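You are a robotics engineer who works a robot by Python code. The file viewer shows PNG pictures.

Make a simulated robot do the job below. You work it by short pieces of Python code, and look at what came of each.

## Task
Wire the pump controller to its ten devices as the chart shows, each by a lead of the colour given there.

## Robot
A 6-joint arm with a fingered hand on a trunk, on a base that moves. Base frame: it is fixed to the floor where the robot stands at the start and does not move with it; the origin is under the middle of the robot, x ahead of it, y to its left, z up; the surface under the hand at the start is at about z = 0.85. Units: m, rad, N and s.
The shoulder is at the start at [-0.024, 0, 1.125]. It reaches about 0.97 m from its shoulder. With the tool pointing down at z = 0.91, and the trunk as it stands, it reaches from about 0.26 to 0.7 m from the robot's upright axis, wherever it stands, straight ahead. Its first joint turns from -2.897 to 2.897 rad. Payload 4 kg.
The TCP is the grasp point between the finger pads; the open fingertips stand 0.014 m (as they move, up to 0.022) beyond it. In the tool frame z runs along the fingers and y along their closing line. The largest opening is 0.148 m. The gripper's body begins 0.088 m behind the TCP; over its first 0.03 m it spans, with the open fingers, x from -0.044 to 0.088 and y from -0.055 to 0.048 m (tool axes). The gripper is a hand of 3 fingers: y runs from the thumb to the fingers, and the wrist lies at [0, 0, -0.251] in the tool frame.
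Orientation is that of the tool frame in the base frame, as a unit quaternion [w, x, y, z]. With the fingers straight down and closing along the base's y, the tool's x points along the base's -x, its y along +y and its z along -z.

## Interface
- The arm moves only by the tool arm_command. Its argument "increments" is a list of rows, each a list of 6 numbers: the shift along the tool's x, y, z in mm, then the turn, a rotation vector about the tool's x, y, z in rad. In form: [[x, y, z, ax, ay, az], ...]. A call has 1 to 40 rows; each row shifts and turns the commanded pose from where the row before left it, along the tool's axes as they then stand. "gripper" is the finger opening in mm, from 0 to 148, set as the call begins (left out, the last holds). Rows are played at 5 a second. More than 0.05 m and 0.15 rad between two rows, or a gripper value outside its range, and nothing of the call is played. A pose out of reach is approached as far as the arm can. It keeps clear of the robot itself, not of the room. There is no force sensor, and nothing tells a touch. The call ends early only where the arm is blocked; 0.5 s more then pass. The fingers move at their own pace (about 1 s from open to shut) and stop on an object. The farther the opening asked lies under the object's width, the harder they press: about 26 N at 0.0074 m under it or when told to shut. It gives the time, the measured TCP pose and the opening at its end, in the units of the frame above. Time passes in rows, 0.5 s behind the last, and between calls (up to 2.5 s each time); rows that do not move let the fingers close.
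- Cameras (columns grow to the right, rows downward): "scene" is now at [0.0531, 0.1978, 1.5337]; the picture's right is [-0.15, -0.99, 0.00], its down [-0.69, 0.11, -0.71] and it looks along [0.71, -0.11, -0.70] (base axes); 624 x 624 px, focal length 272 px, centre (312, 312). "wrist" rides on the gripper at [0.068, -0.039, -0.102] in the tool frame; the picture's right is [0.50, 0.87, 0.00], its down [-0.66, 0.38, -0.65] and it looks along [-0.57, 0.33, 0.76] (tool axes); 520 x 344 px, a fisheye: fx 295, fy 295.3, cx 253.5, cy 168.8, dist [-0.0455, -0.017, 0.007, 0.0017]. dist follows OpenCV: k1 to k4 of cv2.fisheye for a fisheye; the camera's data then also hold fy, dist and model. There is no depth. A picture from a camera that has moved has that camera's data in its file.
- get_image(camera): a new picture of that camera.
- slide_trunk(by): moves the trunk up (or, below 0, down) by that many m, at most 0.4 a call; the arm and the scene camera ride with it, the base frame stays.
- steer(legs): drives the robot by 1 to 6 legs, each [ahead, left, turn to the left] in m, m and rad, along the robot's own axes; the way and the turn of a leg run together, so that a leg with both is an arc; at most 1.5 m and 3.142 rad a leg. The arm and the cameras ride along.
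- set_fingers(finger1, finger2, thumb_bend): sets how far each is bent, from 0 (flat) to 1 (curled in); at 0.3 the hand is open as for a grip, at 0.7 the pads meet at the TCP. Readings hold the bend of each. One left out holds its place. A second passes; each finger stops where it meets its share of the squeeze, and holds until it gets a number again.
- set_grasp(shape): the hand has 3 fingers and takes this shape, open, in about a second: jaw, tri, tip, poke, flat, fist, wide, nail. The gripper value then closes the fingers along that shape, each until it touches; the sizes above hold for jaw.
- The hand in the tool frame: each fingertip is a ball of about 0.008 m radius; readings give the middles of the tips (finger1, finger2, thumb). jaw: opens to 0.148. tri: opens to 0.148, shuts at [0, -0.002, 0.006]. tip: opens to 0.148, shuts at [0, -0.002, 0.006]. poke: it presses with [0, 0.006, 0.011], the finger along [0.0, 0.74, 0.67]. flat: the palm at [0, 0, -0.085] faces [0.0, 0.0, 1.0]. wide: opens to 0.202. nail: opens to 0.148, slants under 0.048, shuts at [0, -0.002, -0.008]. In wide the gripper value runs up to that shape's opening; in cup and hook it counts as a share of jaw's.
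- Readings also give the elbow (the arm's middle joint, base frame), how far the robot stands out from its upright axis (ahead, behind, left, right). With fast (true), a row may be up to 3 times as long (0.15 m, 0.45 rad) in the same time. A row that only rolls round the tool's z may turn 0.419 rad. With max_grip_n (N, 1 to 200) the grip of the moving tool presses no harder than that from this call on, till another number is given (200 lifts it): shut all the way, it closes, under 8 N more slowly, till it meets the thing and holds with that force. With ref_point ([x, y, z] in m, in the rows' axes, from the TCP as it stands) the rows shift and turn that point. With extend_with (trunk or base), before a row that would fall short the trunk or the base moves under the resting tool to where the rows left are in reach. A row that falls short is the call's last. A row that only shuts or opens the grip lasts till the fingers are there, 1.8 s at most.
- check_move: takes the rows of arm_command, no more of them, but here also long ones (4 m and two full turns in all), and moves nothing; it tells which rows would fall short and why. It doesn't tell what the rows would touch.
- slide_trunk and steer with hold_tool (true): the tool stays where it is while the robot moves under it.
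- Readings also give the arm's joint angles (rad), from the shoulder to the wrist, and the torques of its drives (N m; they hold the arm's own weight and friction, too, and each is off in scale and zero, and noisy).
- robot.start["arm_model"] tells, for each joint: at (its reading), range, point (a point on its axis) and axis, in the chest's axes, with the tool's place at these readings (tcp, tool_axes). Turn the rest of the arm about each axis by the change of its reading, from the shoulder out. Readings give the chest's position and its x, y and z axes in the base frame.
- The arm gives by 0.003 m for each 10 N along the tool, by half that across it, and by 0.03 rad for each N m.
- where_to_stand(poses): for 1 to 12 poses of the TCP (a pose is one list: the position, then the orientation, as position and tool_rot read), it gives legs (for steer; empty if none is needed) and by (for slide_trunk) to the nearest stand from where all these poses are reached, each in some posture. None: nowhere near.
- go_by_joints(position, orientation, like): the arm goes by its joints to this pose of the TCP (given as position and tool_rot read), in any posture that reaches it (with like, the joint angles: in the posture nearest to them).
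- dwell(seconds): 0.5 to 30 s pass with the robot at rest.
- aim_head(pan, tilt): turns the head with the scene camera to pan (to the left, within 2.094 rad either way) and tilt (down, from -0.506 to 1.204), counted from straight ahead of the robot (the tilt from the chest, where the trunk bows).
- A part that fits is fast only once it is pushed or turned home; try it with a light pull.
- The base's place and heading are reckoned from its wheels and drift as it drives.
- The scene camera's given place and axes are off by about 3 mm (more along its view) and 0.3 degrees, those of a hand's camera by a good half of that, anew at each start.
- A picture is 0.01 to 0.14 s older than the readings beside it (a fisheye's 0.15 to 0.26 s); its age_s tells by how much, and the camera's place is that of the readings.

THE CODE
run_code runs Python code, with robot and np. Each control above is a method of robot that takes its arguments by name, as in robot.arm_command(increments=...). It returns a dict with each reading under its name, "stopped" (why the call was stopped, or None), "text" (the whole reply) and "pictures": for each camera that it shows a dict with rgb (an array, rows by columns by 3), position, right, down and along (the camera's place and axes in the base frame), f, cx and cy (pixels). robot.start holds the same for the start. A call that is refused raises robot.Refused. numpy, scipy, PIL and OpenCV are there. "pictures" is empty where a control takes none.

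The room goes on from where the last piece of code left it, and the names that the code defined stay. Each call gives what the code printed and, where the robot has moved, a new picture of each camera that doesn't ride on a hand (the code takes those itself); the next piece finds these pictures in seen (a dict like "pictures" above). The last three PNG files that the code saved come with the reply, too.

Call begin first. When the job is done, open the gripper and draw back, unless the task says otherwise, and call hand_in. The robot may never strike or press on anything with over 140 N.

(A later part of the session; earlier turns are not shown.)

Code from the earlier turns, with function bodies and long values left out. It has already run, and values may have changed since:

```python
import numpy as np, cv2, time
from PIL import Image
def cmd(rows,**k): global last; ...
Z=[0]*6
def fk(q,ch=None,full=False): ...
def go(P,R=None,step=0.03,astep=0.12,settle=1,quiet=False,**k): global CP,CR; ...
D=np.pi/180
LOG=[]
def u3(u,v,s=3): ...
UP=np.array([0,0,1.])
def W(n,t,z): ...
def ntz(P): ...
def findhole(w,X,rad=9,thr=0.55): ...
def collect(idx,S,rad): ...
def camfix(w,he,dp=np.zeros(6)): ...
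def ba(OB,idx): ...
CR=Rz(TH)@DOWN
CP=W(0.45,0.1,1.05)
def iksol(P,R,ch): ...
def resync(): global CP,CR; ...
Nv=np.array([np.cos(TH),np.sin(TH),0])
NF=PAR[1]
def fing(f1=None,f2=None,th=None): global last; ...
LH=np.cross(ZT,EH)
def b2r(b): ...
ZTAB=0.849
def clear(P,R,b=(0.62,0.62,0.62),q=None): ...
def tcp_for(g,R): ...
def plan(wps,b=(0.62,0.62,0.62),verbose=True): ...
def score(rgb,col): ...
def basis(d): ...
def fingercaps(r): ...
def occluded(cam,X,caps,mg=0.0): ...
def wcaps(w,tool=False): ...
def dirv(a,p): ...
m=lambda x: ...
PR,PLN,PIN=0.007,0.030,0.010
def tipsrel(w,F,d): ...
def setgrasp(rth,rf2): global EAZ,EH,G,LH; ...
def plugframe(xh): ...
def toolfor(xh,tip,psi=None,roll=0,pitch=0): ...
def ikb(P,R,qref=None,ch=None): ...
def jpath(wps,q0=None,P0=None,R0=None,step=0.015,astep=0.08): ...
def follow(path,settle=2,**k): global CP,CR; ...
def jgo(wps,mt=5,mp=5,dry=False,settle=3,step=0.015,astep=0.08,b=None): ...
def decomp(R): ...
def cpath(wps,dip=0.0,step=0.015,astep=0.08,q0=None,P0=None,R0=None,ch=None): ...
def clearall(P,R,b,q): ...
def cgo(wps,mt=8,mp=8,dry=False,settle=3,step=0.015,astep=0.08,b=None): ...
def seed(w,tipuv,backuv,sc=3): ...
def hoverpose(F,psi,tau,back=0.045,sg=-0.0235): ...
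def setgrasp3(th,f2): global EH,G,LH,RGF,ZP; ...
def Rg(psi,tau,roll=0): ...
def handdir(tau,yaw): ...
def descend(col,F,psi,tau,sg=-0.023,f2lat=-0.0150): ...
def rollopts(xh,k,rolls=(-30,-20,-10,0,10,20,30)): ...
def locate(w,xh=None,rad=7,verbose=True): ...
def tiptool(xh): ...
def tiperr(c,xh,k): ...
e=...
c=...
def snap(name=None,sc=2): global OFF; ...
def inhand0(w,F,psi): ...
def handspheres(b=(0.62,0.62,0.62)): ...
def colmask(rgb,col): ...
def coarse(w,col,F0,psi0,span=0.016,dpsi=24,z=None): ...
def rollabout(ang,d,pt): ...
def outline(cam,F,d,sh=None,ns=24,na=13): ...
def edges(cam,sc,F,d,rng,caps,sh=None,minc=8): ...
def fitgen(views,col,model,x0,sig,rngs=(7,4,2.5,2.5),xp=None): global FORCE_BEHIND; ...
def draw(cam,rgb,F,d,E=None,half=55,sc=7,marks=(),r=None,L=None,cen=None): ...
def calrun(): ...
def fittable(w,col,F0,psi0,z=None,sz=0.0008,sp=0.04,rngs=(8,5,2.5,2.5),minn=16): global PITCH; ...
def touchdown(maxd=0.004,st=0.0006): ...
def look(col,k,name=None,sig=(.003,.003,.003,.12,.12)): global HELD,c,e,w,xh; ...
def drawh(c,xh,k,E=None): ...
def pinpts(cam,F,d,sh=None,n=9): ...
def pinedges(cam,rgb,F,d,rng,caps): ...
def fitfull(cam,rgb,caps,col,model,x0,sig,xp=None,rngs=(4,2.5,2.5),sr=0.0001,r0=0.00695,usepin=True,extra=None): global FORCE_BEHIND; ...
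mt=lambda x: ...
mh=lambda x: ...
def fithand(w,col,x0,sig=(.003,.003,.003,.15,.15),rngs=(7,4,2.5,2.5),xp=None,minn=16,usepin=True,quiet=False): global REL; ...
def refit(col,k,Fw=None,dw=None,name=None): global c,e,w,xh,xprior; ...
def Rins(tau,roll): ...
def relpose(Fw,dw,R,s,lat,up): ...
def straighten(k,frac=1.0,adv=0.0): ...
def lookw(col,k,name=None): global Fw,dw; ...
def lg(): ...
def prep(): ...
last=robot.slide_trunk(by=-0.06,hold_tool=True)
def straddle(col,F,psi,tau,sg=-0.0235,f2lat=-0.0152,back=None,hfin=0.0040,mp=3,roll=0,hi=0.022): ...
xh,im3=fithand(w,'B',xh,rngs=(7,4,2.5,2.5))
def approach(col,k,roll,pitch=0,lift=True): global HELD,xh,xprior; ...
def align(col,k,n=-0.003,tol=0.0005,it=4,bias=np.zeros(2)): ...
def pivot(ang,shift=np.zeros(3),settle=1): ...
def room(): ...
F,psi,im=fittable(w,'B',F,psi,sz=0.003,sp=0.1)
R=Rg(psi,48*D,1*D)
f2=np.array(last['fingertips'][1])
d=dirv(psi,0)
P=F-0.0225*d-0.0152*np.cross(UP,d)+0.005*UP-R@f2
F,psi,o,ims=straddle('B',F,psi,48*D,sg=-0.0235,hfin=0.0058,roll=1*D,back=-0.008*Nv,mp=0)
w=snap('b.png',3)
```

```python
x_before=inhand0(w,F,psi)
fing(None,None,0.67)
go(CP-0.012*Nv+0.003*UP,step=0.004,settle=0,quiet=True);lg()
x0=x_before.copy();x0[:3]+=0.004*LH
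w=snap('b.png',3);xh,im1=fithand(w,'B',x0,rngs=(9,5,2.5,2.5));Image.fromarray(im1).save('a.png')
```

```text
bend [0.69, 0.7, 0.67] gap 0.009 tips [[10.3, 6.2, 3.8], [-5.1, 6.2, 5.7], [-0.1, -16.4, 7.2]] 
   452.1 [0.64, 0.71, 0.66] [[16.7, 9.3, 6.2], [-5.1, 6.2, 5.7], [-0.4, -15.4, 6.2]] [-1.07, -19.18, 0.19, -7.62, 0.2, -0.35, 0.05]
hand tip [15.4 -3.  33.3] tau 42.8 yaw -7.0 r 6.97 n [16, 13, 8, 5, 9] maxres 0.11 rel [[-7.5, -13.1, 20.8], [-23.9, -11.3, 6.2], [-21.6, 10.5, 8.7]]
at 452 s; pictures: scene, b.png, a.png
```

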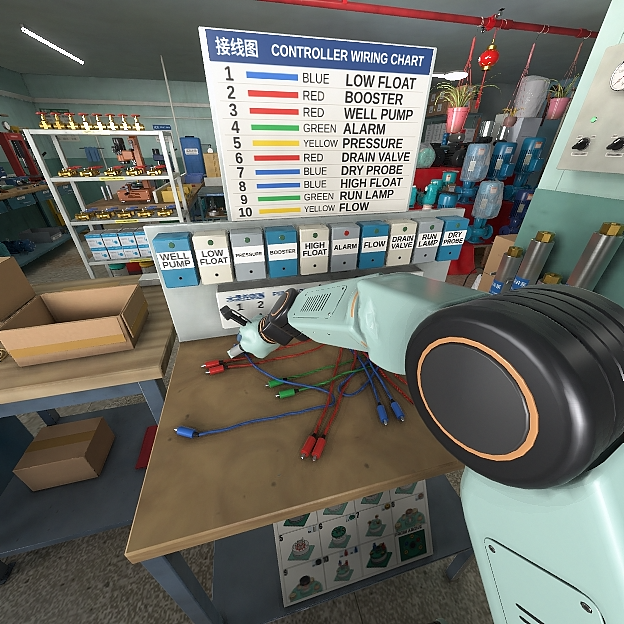

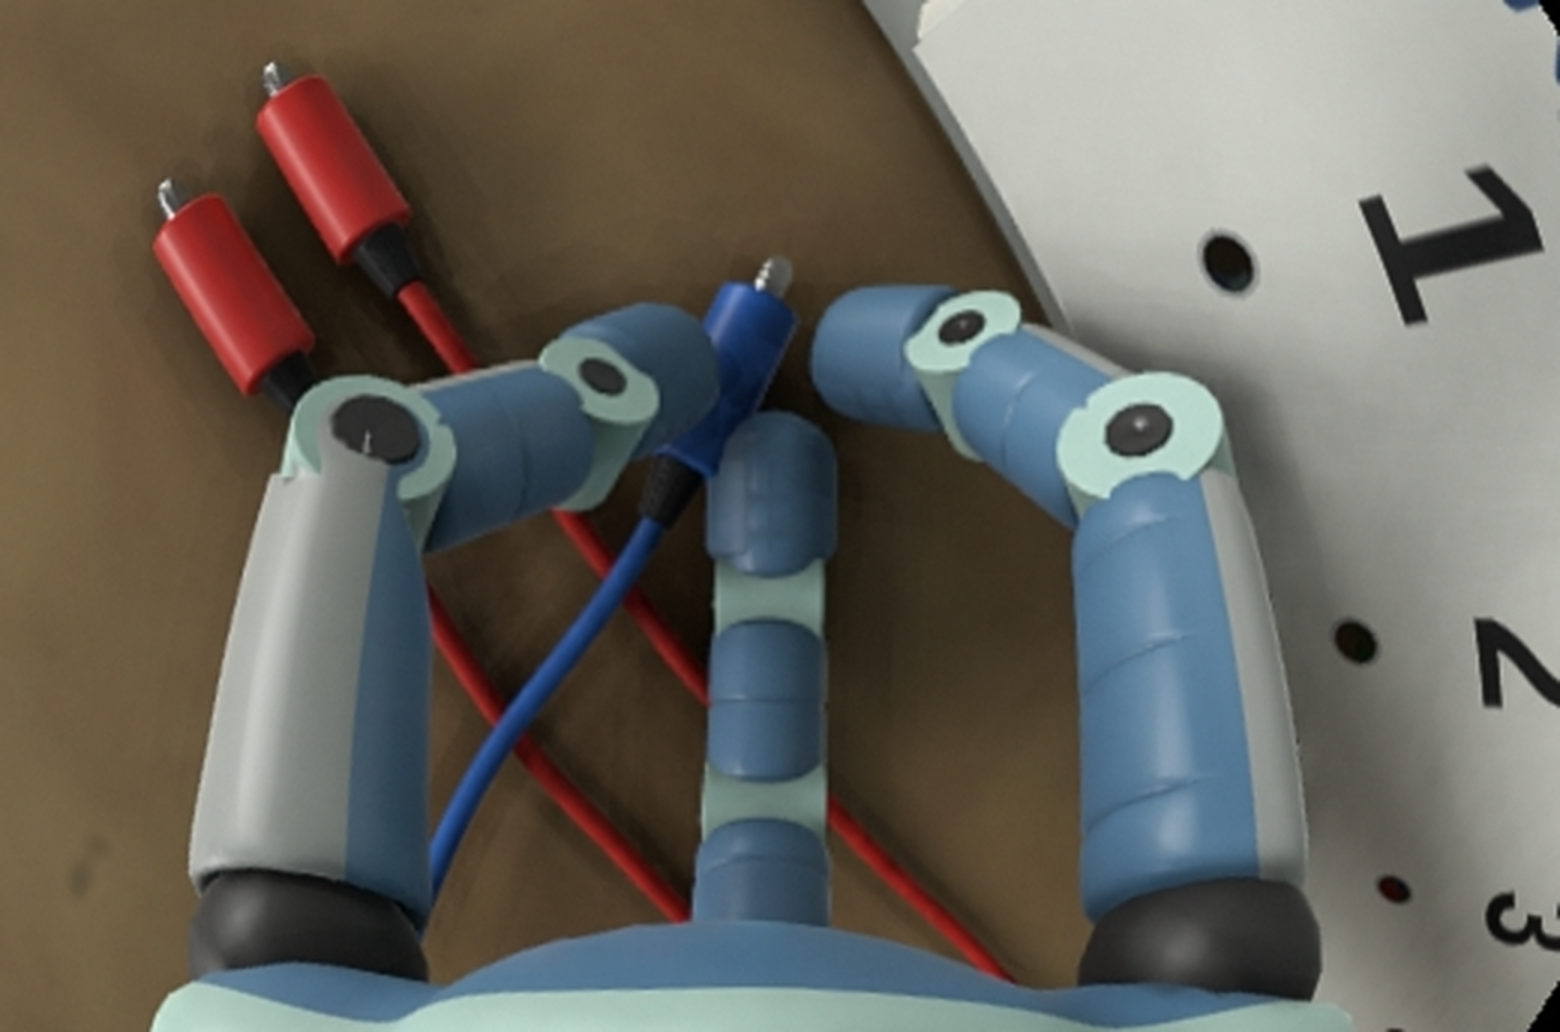

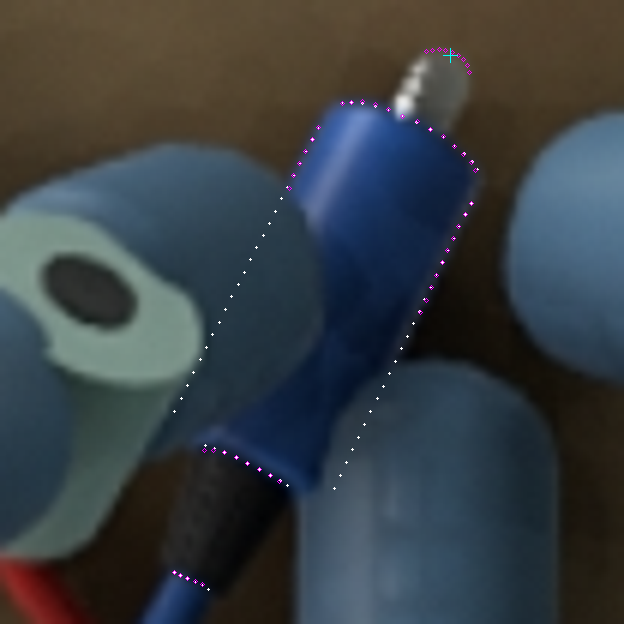

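```python
print(robot.start['arm_model'])
HELD=None
R=Rg(45*D,46*D);Pd=W(0.575,0.335,0)+UP*CP[2]
cgo([(CP+0.012*UP-0.02*Nv,CR),(Pd+0.012*UP,R)],mt=3,mp=-3,settle=1,step=0.012);lg()
w=snap();xh,im1=fithand(w,'B',xh,rngs=(7,4,2.5,2.5))
def setdown():
    global F,psi
    w=snap();Fw=w['P']+w['R']@xh[:3];d=w['R']@handdir(xh[3],xh[4]);ft=np.array(last['fingertips']);zt=min((w['P']+w['R']@t)[2] for t in ft[1:])
    go(CP-UP*(zt-ZTAB-0.0135),step=0.005,settle=1,quiet=True);fing(None,None,0.585)
    go(CP+0.016*UP,step=0.006,settle=1,quiet=True);F=Fw.copy();F[2]=ZTAB+PR;psi=np.arctan2(d[1],d[0])
setdown();prep();w=snap('b.png',3);F,psi=coarse(w,'B',F,psi);F,psi,im=fittable(w,'B',F,psi)
```

```text
{'at': [-0.29723, -0.13212, 0.0, 1.38998, -0.03944, 1.75667, -1.28334], 'range': [[-2.86234, 2.86234], [-1.46608, 2.05949], [0.0, 0.0], [0.03491, 2.56563], [-2.86234, 2.86234], [-2.00713, 2.00713], [-3.00197, 3.00197]], 'point': [[0.03, 0.0, -0.1675], [0.03, 0.0, 0.0], [0.0159, -0.0043, 0.1113], [0.0189, -0.0034, 0.3761], [0.1083, 0.024, 0.4464], [0.3221, 0.0895, 0.5187], [0.3313, 0.0895, 0.4493]], 'axis': [[0.0, 0.0, -1.0], [-0.2929, 0.9562, 0.0], [0.0, 0.0, 0.0], [-0.2929, 0.9562, 0.0], [0.9097, 0.2786, 0.3079], [-0.281, 0.959, -0.0375], [0.1323, 0.0, -0.9912]], 'slides': [False, False, False, False, False, False, False], 'tcp': [0.3553, 0.0895, 0.2703], 'tool_axes': [[-0.9912, 0.0, -0.1323], [0.0, 1.0, 0.0], [0.1323, 0.0, -0.9912]]}
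cgo True 12 rows dip 0 err 0.0000 jump 0.03 table 5.6 dip panel 11.3 dip j6 0.32..0.36 qend [-0.35  0.02  0.    1.92  0.81  0.32  0.4 ]
at ntz [0.5745 0.3348 0.8811] err [-0.5 -0.3 -0.4] [ 0.5 -0.5 -0.4] j [-0.358, 0.017, 0.0, 1.916, 0.805, 0.316, 0.41]
   455.5 [0.65, 0.74, 0.67] [[15.3, 8.5, 6.1], [-1.6, -1.6, 2.0], [-0.4, -15.4, 6.2]] [-1.24, -13.55, 0.55, -7.76, 0.28, -0.25, 0.07]
hand tip [15.4 -3.  33.3] tau 42.8 yaw -7.0 r 6.92 n [] maxres 0 rel [[-8.7, -12.4, 19.9], [-24.4, -3.5, 11.2], [-21.6, 10.5, 8.7]]
Traceback (most recent call last):
  File "code93", line 5, in <module>
    w=snap();xh,im1=fithand(w,'B',xh,rngs=(7,4,2.5,2.5))
                    ~~~~~~~^^^^^^^^^^^^^^^^^^^^^^^^^^^^^
  File "code64", line 9, in fithand
    Image.fromarray(im).save('a.png');Image.fromarray(w['rgb']).resize((1560,1032),Image.LANCZOS).save('b.png');raise RuntimeError('plug not seen in hand')
                                                                                                                ^^^^^^^^^^^^^^^^^^^^^^^^^^^^^^^^^^^^^^^^^^^
RuntimeError: plug not seen in hand
at 456 s; pictures: scene, a.png, b.png
```

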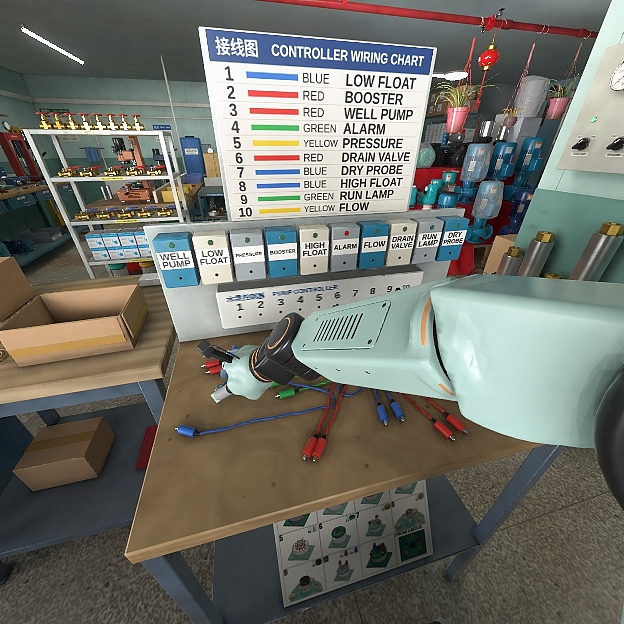

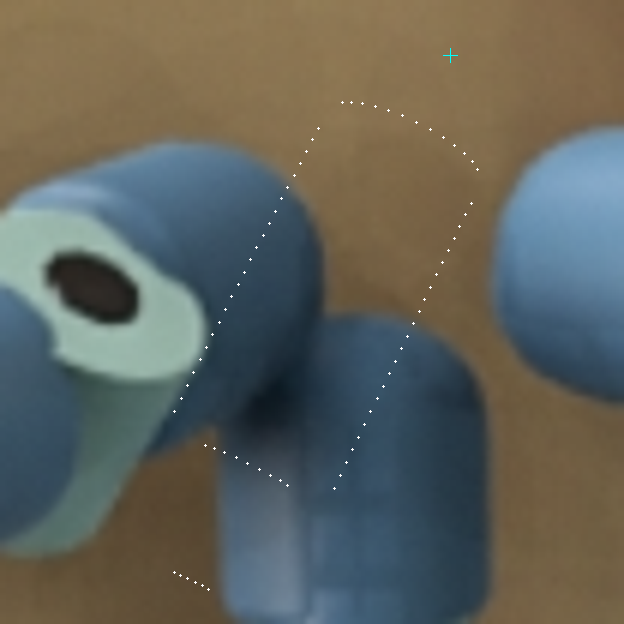

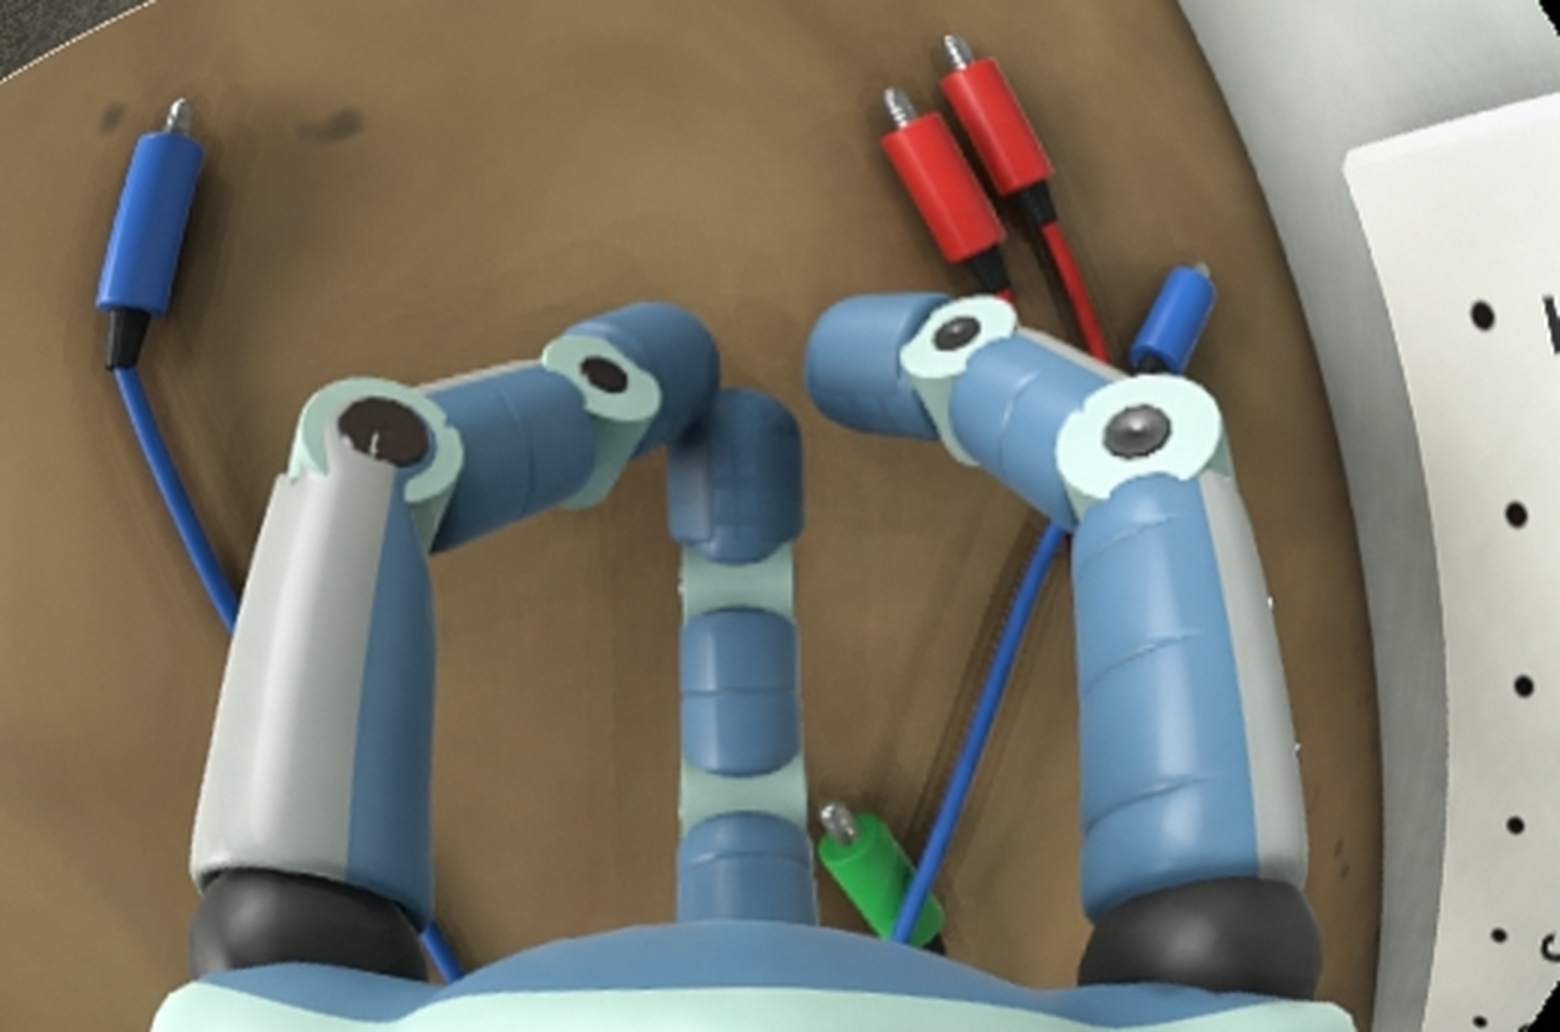

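```python
F,psi=seed(w,(1192,275),(1155,358));print(ntz(F),psi/D)
prep()
P,R=hoverpose(F-0.005*Nv,psi,46*D,back=0.04)
cgo([(P,R)],mt=5,mp=5);w=snap('b.png',3)
F,psi=coarse(w,'B',F,psi);F,psi,im=fittable(w,'B',F,psi,sz=0.003,sp=0.1)
R=Rg(psi,46*D);f2=np.array(last['fingertips'][1]);d=dirv(psi,0);P=F-0.0225*d-0.0152*np.cross(UP,d)+0.005*UP-R@f2
print([ (n,round((NF-(P+R@c_)@Nv-r)*1000,1),round((P+R@c_)[2],3)) for c_,r,n in handspheres(last['bend'])[:4]])
```

```text
len 0.030978539773066846
[0.7199 0.3304 0.856 ] 40.85552265974286
bend [0.65, 0.67, 0.58] gap 0.0269 tips [[15.1, 9.2, 6.4], [-10.9, 6.3, 5.8], [0.6, -31.0, 6.3]] 
   458.1 [0.65, 0.72, 0.58] [[15.1, 9.2, 6.4], [-4.1, 1.5, 3.4], [0.6, -31.0, 6.3]] [-1.62, -14.29, 0.02, -7.3, 0.37, -0.31, 0.08]
cgo True 8 rows dip 0 err 0.0000 jump 0.05 table 15.2 dip panel 22.3 dip j6 0.34..0.46 qend [-0.25  0.22  0.    1.55  0.62  0.46  0.61]
at ntz [0.6852 0.309  0.8986] err [ 1.  -0.5  0.9] [-6.   5.3  2. ] j [-0.253, 0.225, 0.0, 1.536, 0.6, 0.476, 0.634]
coarse 0.70 moved 2.5 mm
fit ntz [0.7194 0.3253 0.8557] psi 38.2 pitch -1.7 {0: (33, -0.0), 1: (13, 0.03), 3: (4, -0.04), 4: (6, -0.04)}
[('tip', np.float64(6.9), np.float64(0.873)), ('dip', np.float64(1.3), np.float64(0.891)), ('pip', np.float64(6.1), np.float64(0.921)), ('base', np.float64(44.9), np.float64(0.955))]
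at 460 s; pictures: scene, b.png
```

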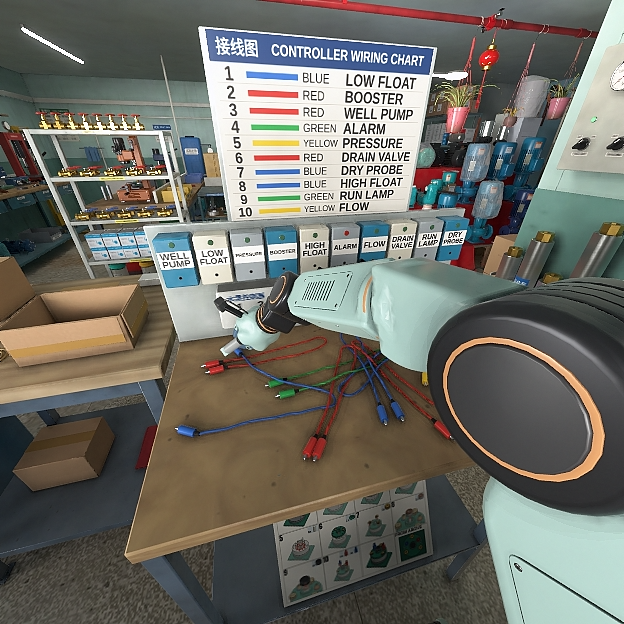

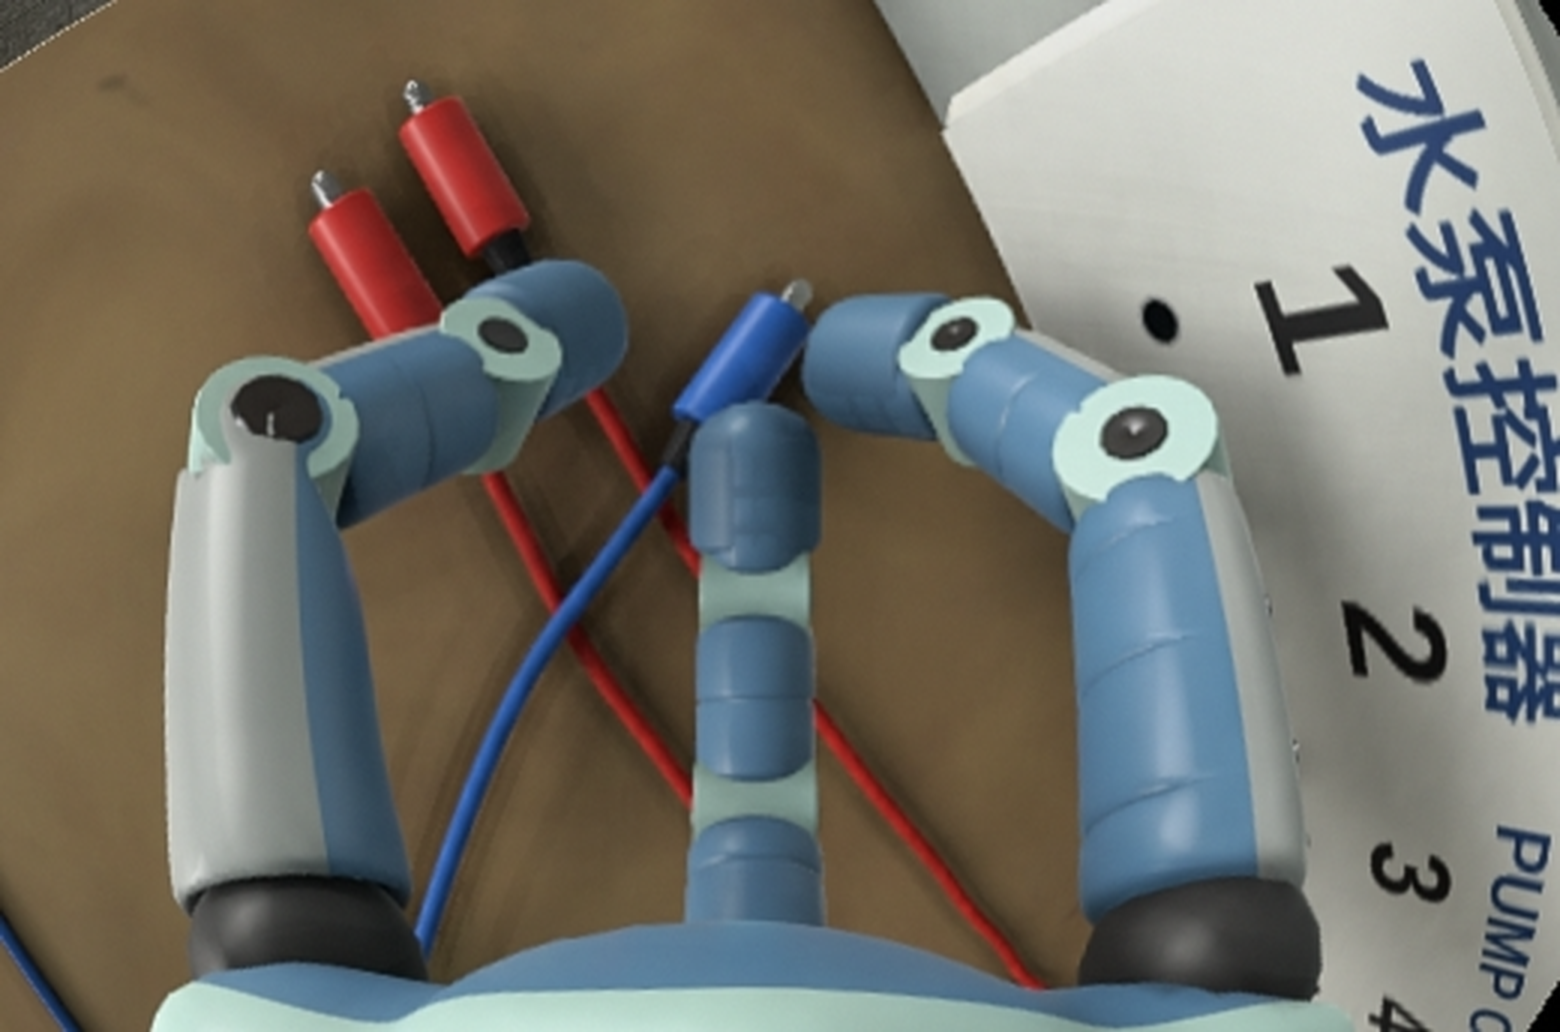

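```python
def touch2(maxd=0.005,st=0.0005):
    t0=np.array(last['joint torques']);f0=np.array(last['fingertips']);z0=fk(np.array(last['joint angles']))[0][2]
    for i in range(int(round(maxd/st))):
        go(CP-[0,0,st],settle=0,quiet=True);dt=np.array(last['joint torques'])-t0;df=np.array(last['fingertips'])-f0
        ch=np.abs(df).max(1)>1e-5
        print('  down %.1f'%((i+1)*st*1000),'dtq',np.round(dt[[1,3,5]],2),'dz %.1f'%((fk(np.array(last['joint angles']))[0][2]-z0)*1000),ch.astype(int))
        if ch[2]: return 'thumb'
        if ch[1]: return 'f2'
        if dt[1]+dt[3]>2.2: return 'tq'
    return None
F,psi,o,ims=straddle('B',F,psi,46*D,sg=-0.0230,hfin=0.006,roll=0,back=-0.004*Nv,mp=0)
print(touch2())
w=snap('b.png',3);F,psi,im=fittable(w,'B',F,psi,rngs=(5,2.5,2.5));o=tipsrel(w,F,dirv(psi,0));lg()
```

```text
cgo True 2 rows dip 0 err 0.0000 jump 0.03 table 14.6 dip panel 5.7 dip j6 0.43..0.44 qend [-0.24  0.26  0.    1.52  0.61  0.43  0.65]
at ntz [0.7003 0.3022 0.8832] err [-0.5 -0.8  0.3] [-2.6  4.   2.6] j [-0.246, 0.265, 0.0, 1.515, 0.586, 0.438, 0.668]
fit ntz [0.7201 0.3248 0.8559] psi 38.7 pitch 1.0 {0: (42, -0.02), 1: (13, -0.04), 3: (9, -0.07), 4: (5, -0.1)}
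tips rel plug (along,left,up) f1,f2,th [[-9.8, -18.5, 26.1], [-26.4, -14.1, 14.2], [-27.1, 18.9, 14.7]]
fit ntz [0.7197 0.3249 0.8561] psi 38.9 pitch 1.1 {0: (42, -0.04), 1: (13, 0.02), 3: (9, -0.14), 4: (5, -0.15)}
tips rel plug (along,left,up) f1,f2,th [[-5.4, -19.1, 20.2], [-22.0, -14.8, 8.3], [-22.9, 18.2, 8.8]]
fit ntz [0.72   0.3251 0.8549] psi 38.8 pitch 0.9 {0: (43, -0.01), 1: (13, 0.05), 3: (9, 0.0), 4: (5, -0.15)}
tips rel plug (along,left,up) f1,f2,th [[-5.9, -19.5, 17.8], [-22.5, -15.2, 5.9], [-23.4, 17.8, 6.4]]
tq [-1.66, -19.44, 0.42, -7.55, 0.33, -0.53, 0.06]
  down 0.5 dtq [-0.41 -0.35  0.08] dz 0.0 [0 0 0]
  down 1.0 dtq [-0.01  0.08  0.02] dz -0.6 [0 0 0]
  down 1.5 dtq [-0.31 -0.18  0.11] dz -0.6 [0 0 0]
  down 2.0 dtq [-0.23  0.14  0.11] dz -0.9 [0 1 0]
f2
fit ntz [0.7201 0.3252 0.8551] psi 38.7 pitch 0.5 {0: (40, 0.0), 1: (13, 0.06), 3: (9, -0.01), 4: (5, -0.05)}
tips rel plug (along,left,up) f1,f2,th [[-5.8, -19.4, 16.7], [-21.8, -15.0, 6.4], [-23.3, 17.9, 5.3]]
   465.3 [0.65, 0.72, 0.58] [[15.1, 9.2, 6.4], [-2.5, 1.6, 2.7], [0.6, -31.0, 6.3]] [-1.61, -19.67, 0.24, -7.41, 0.26, -0.42, 0.08]
at 465 s; pictures: scene, b.png
```

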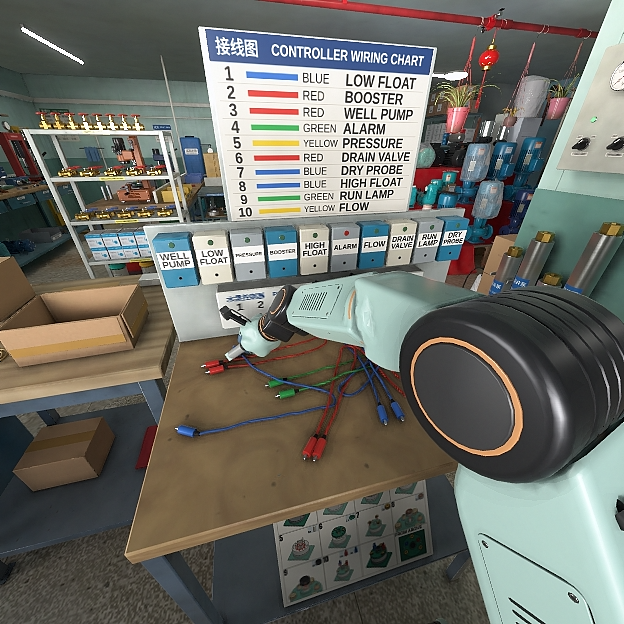

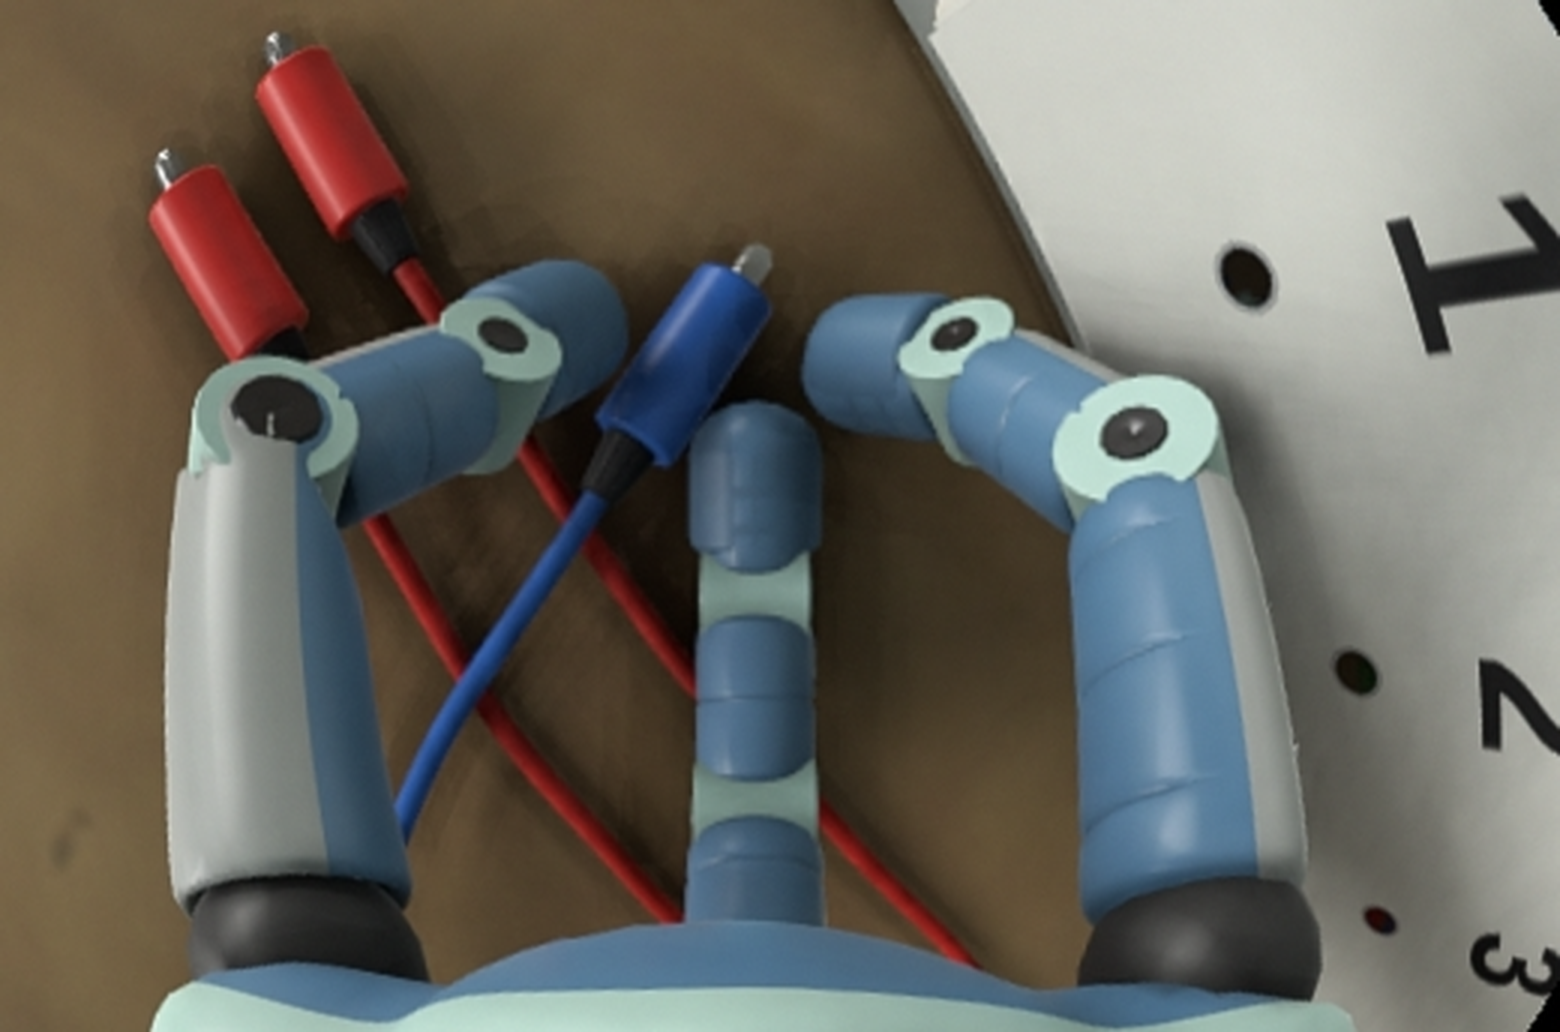

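```python
def touch3(maxd=0.005,st=0.0005,lim=1.6):
    t0=np.array(last['joint torques']);f0=np.array(last['fingertips']);z0=fk(np.array(last['joint angles']))[0][2]
    for i in range(int(round(maxd/st))):
        go(CP-[0,0,st],settle=0,quiet=True);dt=np.array(last['joint torques'])-t0;df=np.array(last['fingertips'])-f0
        ch=np.abs(df).max(1)>1e-5
        print('  down %.1f'%((i+1)*st*1000),'dtq',np.round(dt[[1,3,5]],2),'dz %.1f'%((fk(np.array(last['joint angles']))[0][2]-z0)*1000),ch.astype(int))
        if ch[2]: return 'thumb'
        if dt[1]+dt[3]>lim: return 'tq'
    return None
r_=touch3(0.0025);print(r_)
w=snap();F,psi,im=fittable(w,'B',F,psi,rngs=(5,2.5,2.5));o=tipsrel(w,F,dirv(psi,0));lg()
```

```text
down 0.5 dtq [0.93 0.5  0.09] dz -0.6 [0 0 0]
  down 1.0 dtq [1.7  1.06 0.35] dz 0.1 [0 1 1]
thumb
fit ntz [0.7202 0.3253 0.8562] psi 38.8 pitch 0.9 {0: (39, -0.04), 1: (13, -0.01), 3: (9, 0.02), 4: (5, -0.0)}
tips rel plug (along,left,up) f1,f2,th [[-6.3, -19.5, 15.4], [-21.6, -15.0, 3.3], [-24.4, 17.1, 3.7]]
   466.3 [0.65, 0.72, 0.58] [[15.1, 9.2, 6.4], [-3.3, 1.5, 4.5], [-0.1, -30.5, 6.0]] [-1.58, -17.97, 0.35, -6.35, 0.09, -0.07, 0.16]
at 466 s; pictures: scene
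```

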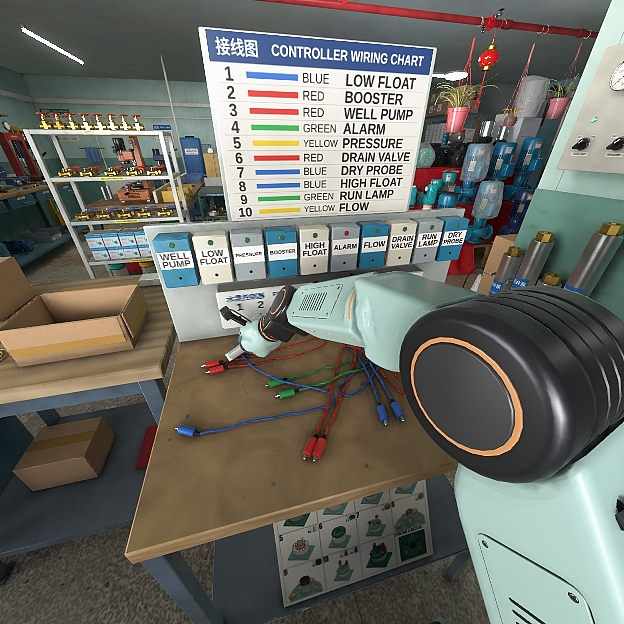

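```python
go(CP+0.0014*UP,settle=0,quiet=True);lg()
w=snap();F,psi,im=fittable(w,'B',F,psi,rngs=(5,2.5,2.5));o=tipsrel(w,F,dirv(psi,0))
x_before=inhand0(w,F,psi)
fing(None,None,0.67);cmd([Z]);lg()
x0=x_before.copy();x0[:3]+=0.004*LH
w=snap();xh,im1=fithand(w,'B',x0,rngs=(9,5,2.5,2.5))
go(CP+0.012*UP-0.006*Nv,step=0.003,settle=1,quiet=True);lg()
w=snap();xh,im2=fithand(w,'B',xh,rngs=(7,4,2.5,2.5))
for i in range(2): cmd([Z,Z]);lg()
w=snap('b.png',3);xh,im3=fithand(w,'B',xh,rngs=(7,4,2.5,2.5))
```

```text
467.0 [0.65, 0.72, 0.58] [[15.1, 9.2, 6.4], [-4.2, 2.1, 2.2], [-0.1, -30.5, 6.4]] [-1.49, -17.9, 0.36, -5.87, 0.15, 0.04, 0.15]
fit ntz [0.7203 0.3248 0.8554] psi 38.9 pitch 0.8 {0: (39, -0.04), 1: (13, 0.05), 3: (9, -0.06), 4: (5, -0.16)}
tips rel plug (along,left,up) f1,f2,th [[-7.1, -19.1, 16.5], [-24.6, -15.5, 5.4], [-24.8, 17.6, 4.5]]
bend [0.65, 0.7, 0.67] gap 0.0125 tips [[15.1, 9.2, 6.4], [-6.5, 8.5, 5.3], [0.6, -14.3, 7.0]] 
   468.8 [0.65, 0.69, 0.67] [[15.1, 9.2, 6.4], [-5.5, 10.6, 6.0], [0.4, -13.1, 4.1]] [-0.28, -16.63, 0.45, -5.64, 0.16, -0.41, -0.01]
hand tip [17.4  1.5 32.8] tau 42.6 yaw -5.1 r 6.94 n [8, 11, 3, 5, 9] maxres 0.18 rel [[-9.6, -9.3, 17.8], [-24.7, -12.5, 4.1], [-24.0, 11.5, 9.1]]
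   470.5 [0.65, 0.71, 0.67] [[15.1, 9.2, 6.4], [-6.7, -1.7, 5.7], [-0.4, -15.3, 6.2]] [-1.51, -18.79, 0.3, -8.09, 0.29, -0.44, 0.02]
hand tip [17.1 -2.5 32.9] tau 36.2 yaw 10.3 r 6.92 n [9] maxres 0.05 rel [[-2.7, -17.3, 20.0], [-23.3, -13.5, 7.6], [-23.2, 1.1, 11.0]]
Traceback (most recent call last):
  File "code97", line 8, in <module>
    w=snap();xh,im2=fithand(w,'B',xh,rngs=(7,4,2.5,2.5))
                    ~~~~~~~^^^^^^^^^^^^^^^^^^^^^^^^^^^^^
  File "code64", line 9, in fithand
    Image.fromarray(im).save('a.png');Image.fromarray(w['rgb']).resize((1560,1032),Image.LANCZOS).save('b.png');raise RuntimeError('plug not seen in hand')
                                                                                                                ^^^^^^^^^^^^^^^^^^^^^^^^^^^^^^^^^^^^^^^^^^^
RuntimeError: plug not seen in hand
at 471 s; pictures: scene, a.png, b.png
```

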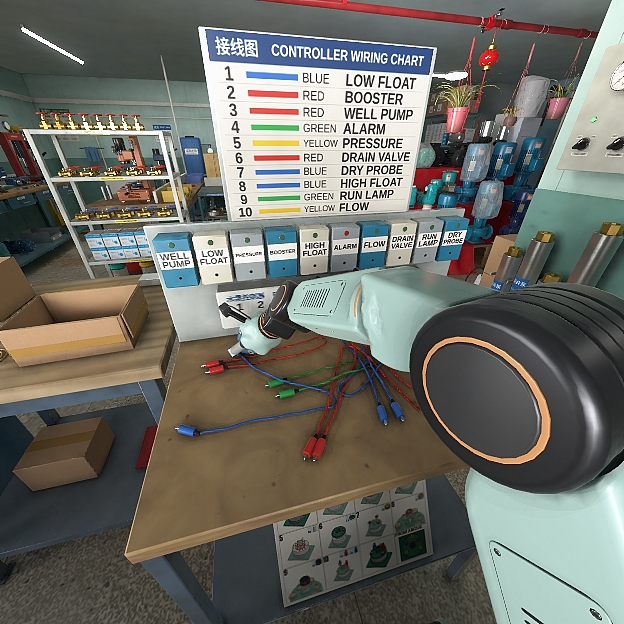

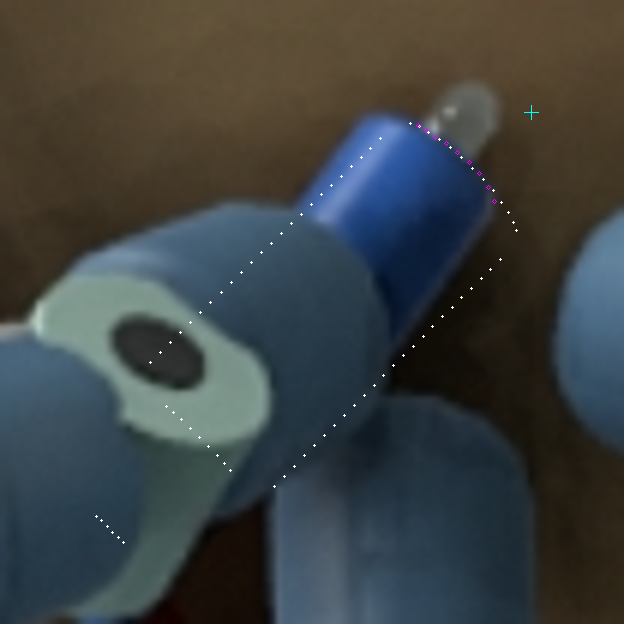

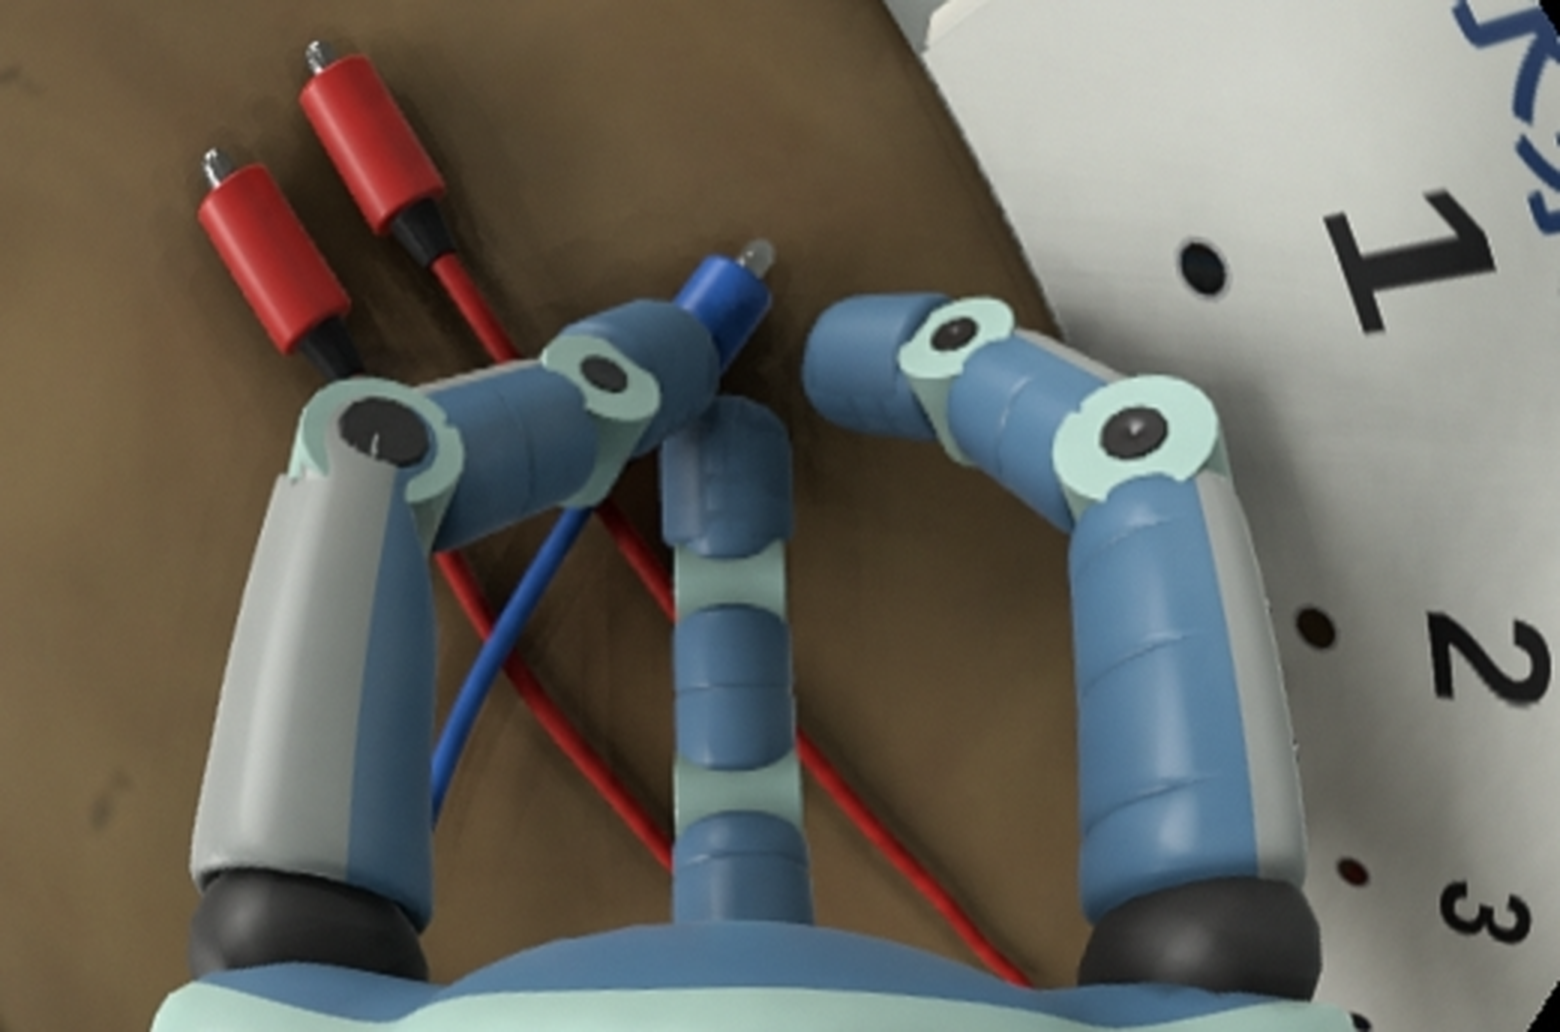

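```python
go(CP+0.02*UP-0.02*Nv,settle=0,quiet=True);go(CP+0.05*UP-0.05*Nv,settle=0,quiet=True)
ims=[]
def tp(): return np.round(np.array(last['fingertips'])*1000,1).tolist()
last=robot.set_grasp(shape='nail');print('nail',tp())
for g in(60,48,40,32,24,18,12,6,0):
    cmd([Z,Z,Z],gripper=g,max_grip_n=5);print(g,last['finger_gap'],last['bend'],tp())
    if g in(32,12): ims.append(snap()['rgb'])
last=robot.set_grasp(shape='jaw');cmd([Z,Z],gripper=70)
for b in(0.72,0.76,0.8,0.9,1.0):
    last=robot.set_fingers(finger1=b);cmd([Z,Z,Z]);print(b,last['bend'],tp())
    if b in(0.8,1.0): ims.append(snap()['rgb'])
cmd([Z,Z],gripper=70)
Image.fromarray(np.vstack([np.hstack(ims[:2]),np.hstack(ims[2:])])).resize((1820,1204),Image.LANCZOS).save('b.png')
```

```text
nail [[70.0, 40.3, 5.5], [-70.3, 40.0, 6.7], [0.6, -81.2, 7.5]]
60 0.0587 [0.56, 0.56, 0.47] [[32.1, 19.0, -1.6], [-32.0, 18.3, -1.0], [0.1, -38.1, -0.4]]
48 0.0483 [0.61, 0.61, 0.49] [[27.1, 16.4, -7.7], [-27.4, 16.5, -9.0], [-0.1, -31.6, -7.8]]
40 0.0398 [0.64, 0.64, 0.52] [[23.8, 13.7, -7.6], [-23.7, 14.6, -8.5], [0.1, -27.6, -8.1]]
32 0.0322 [0.66, 0.66, 0.55] [[20.8, 12.7, -7.6], [-20.7, 11.8, -7.7], [-0.1, -23.5, -8.5]]
24 0.0236 [0.69, 0.69, 0.57] [[16.7, 10.1, -7.0], [-16.4, 10.1, -7.4], [-0.3, -19.9, -7.8]]
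18 0.018 [0.71, 0.7, 0.58] [[14.5, 8.1, -8.4], [-15.2, 8.9, -7.9], [-0.3, -17.1, -8.1]]
12 0.0115 [0.72, 0.72, 0.6] [[12.3, 6.8, -8.8], [-10.3, 7.6, -7.9], [0.2, -14.1, -7.5]]
6 0.0062 [0.73, 0.73, 0.62] [[9.1, 5.3, -8.3], [-8.5, 4.8, -8.4], [-0.2, -10.9, -8.2]]
0 0.0001 [0.74, 0.74, 0.64] [[7.1, 4.5, -7.5], [-6.0, 3.6, -6.5], [-0.2, -6.9, -8.3]]
0.72 [0.58, 0.51, 0.51] [[24.8, 14.4, 8.7], [-36.6, 20.6, 5.7], [0.0, -43.6, 6.3]]
0.76 [0.74, 0.51, 0.51] [[2.1, 0.9, -0.9], [-36.6, 20.6, 5.7], [0.0, -43.6, 6.3]]
0.8 [0.8, 0.51, 0.51] [[-7.2, -4.4, -7.6], [-36.6, 20.6, 5.7], [0.0, -43.6, 6.3]]
0.9 [0.87, 0.51, 0.36] [[-13.5, -8.6, -20.7], [-36.6, 20.6, 5.7], [0.0, -43.6, 6.3]]
1.0 [0.95, 0.51, 0.35] [[-18.5, -10.6, -34.5], [-36.6, 20.6, 5.7], [0.0, -43.6, 6.3]]
at 502 s; pictures: scene, b.png
```

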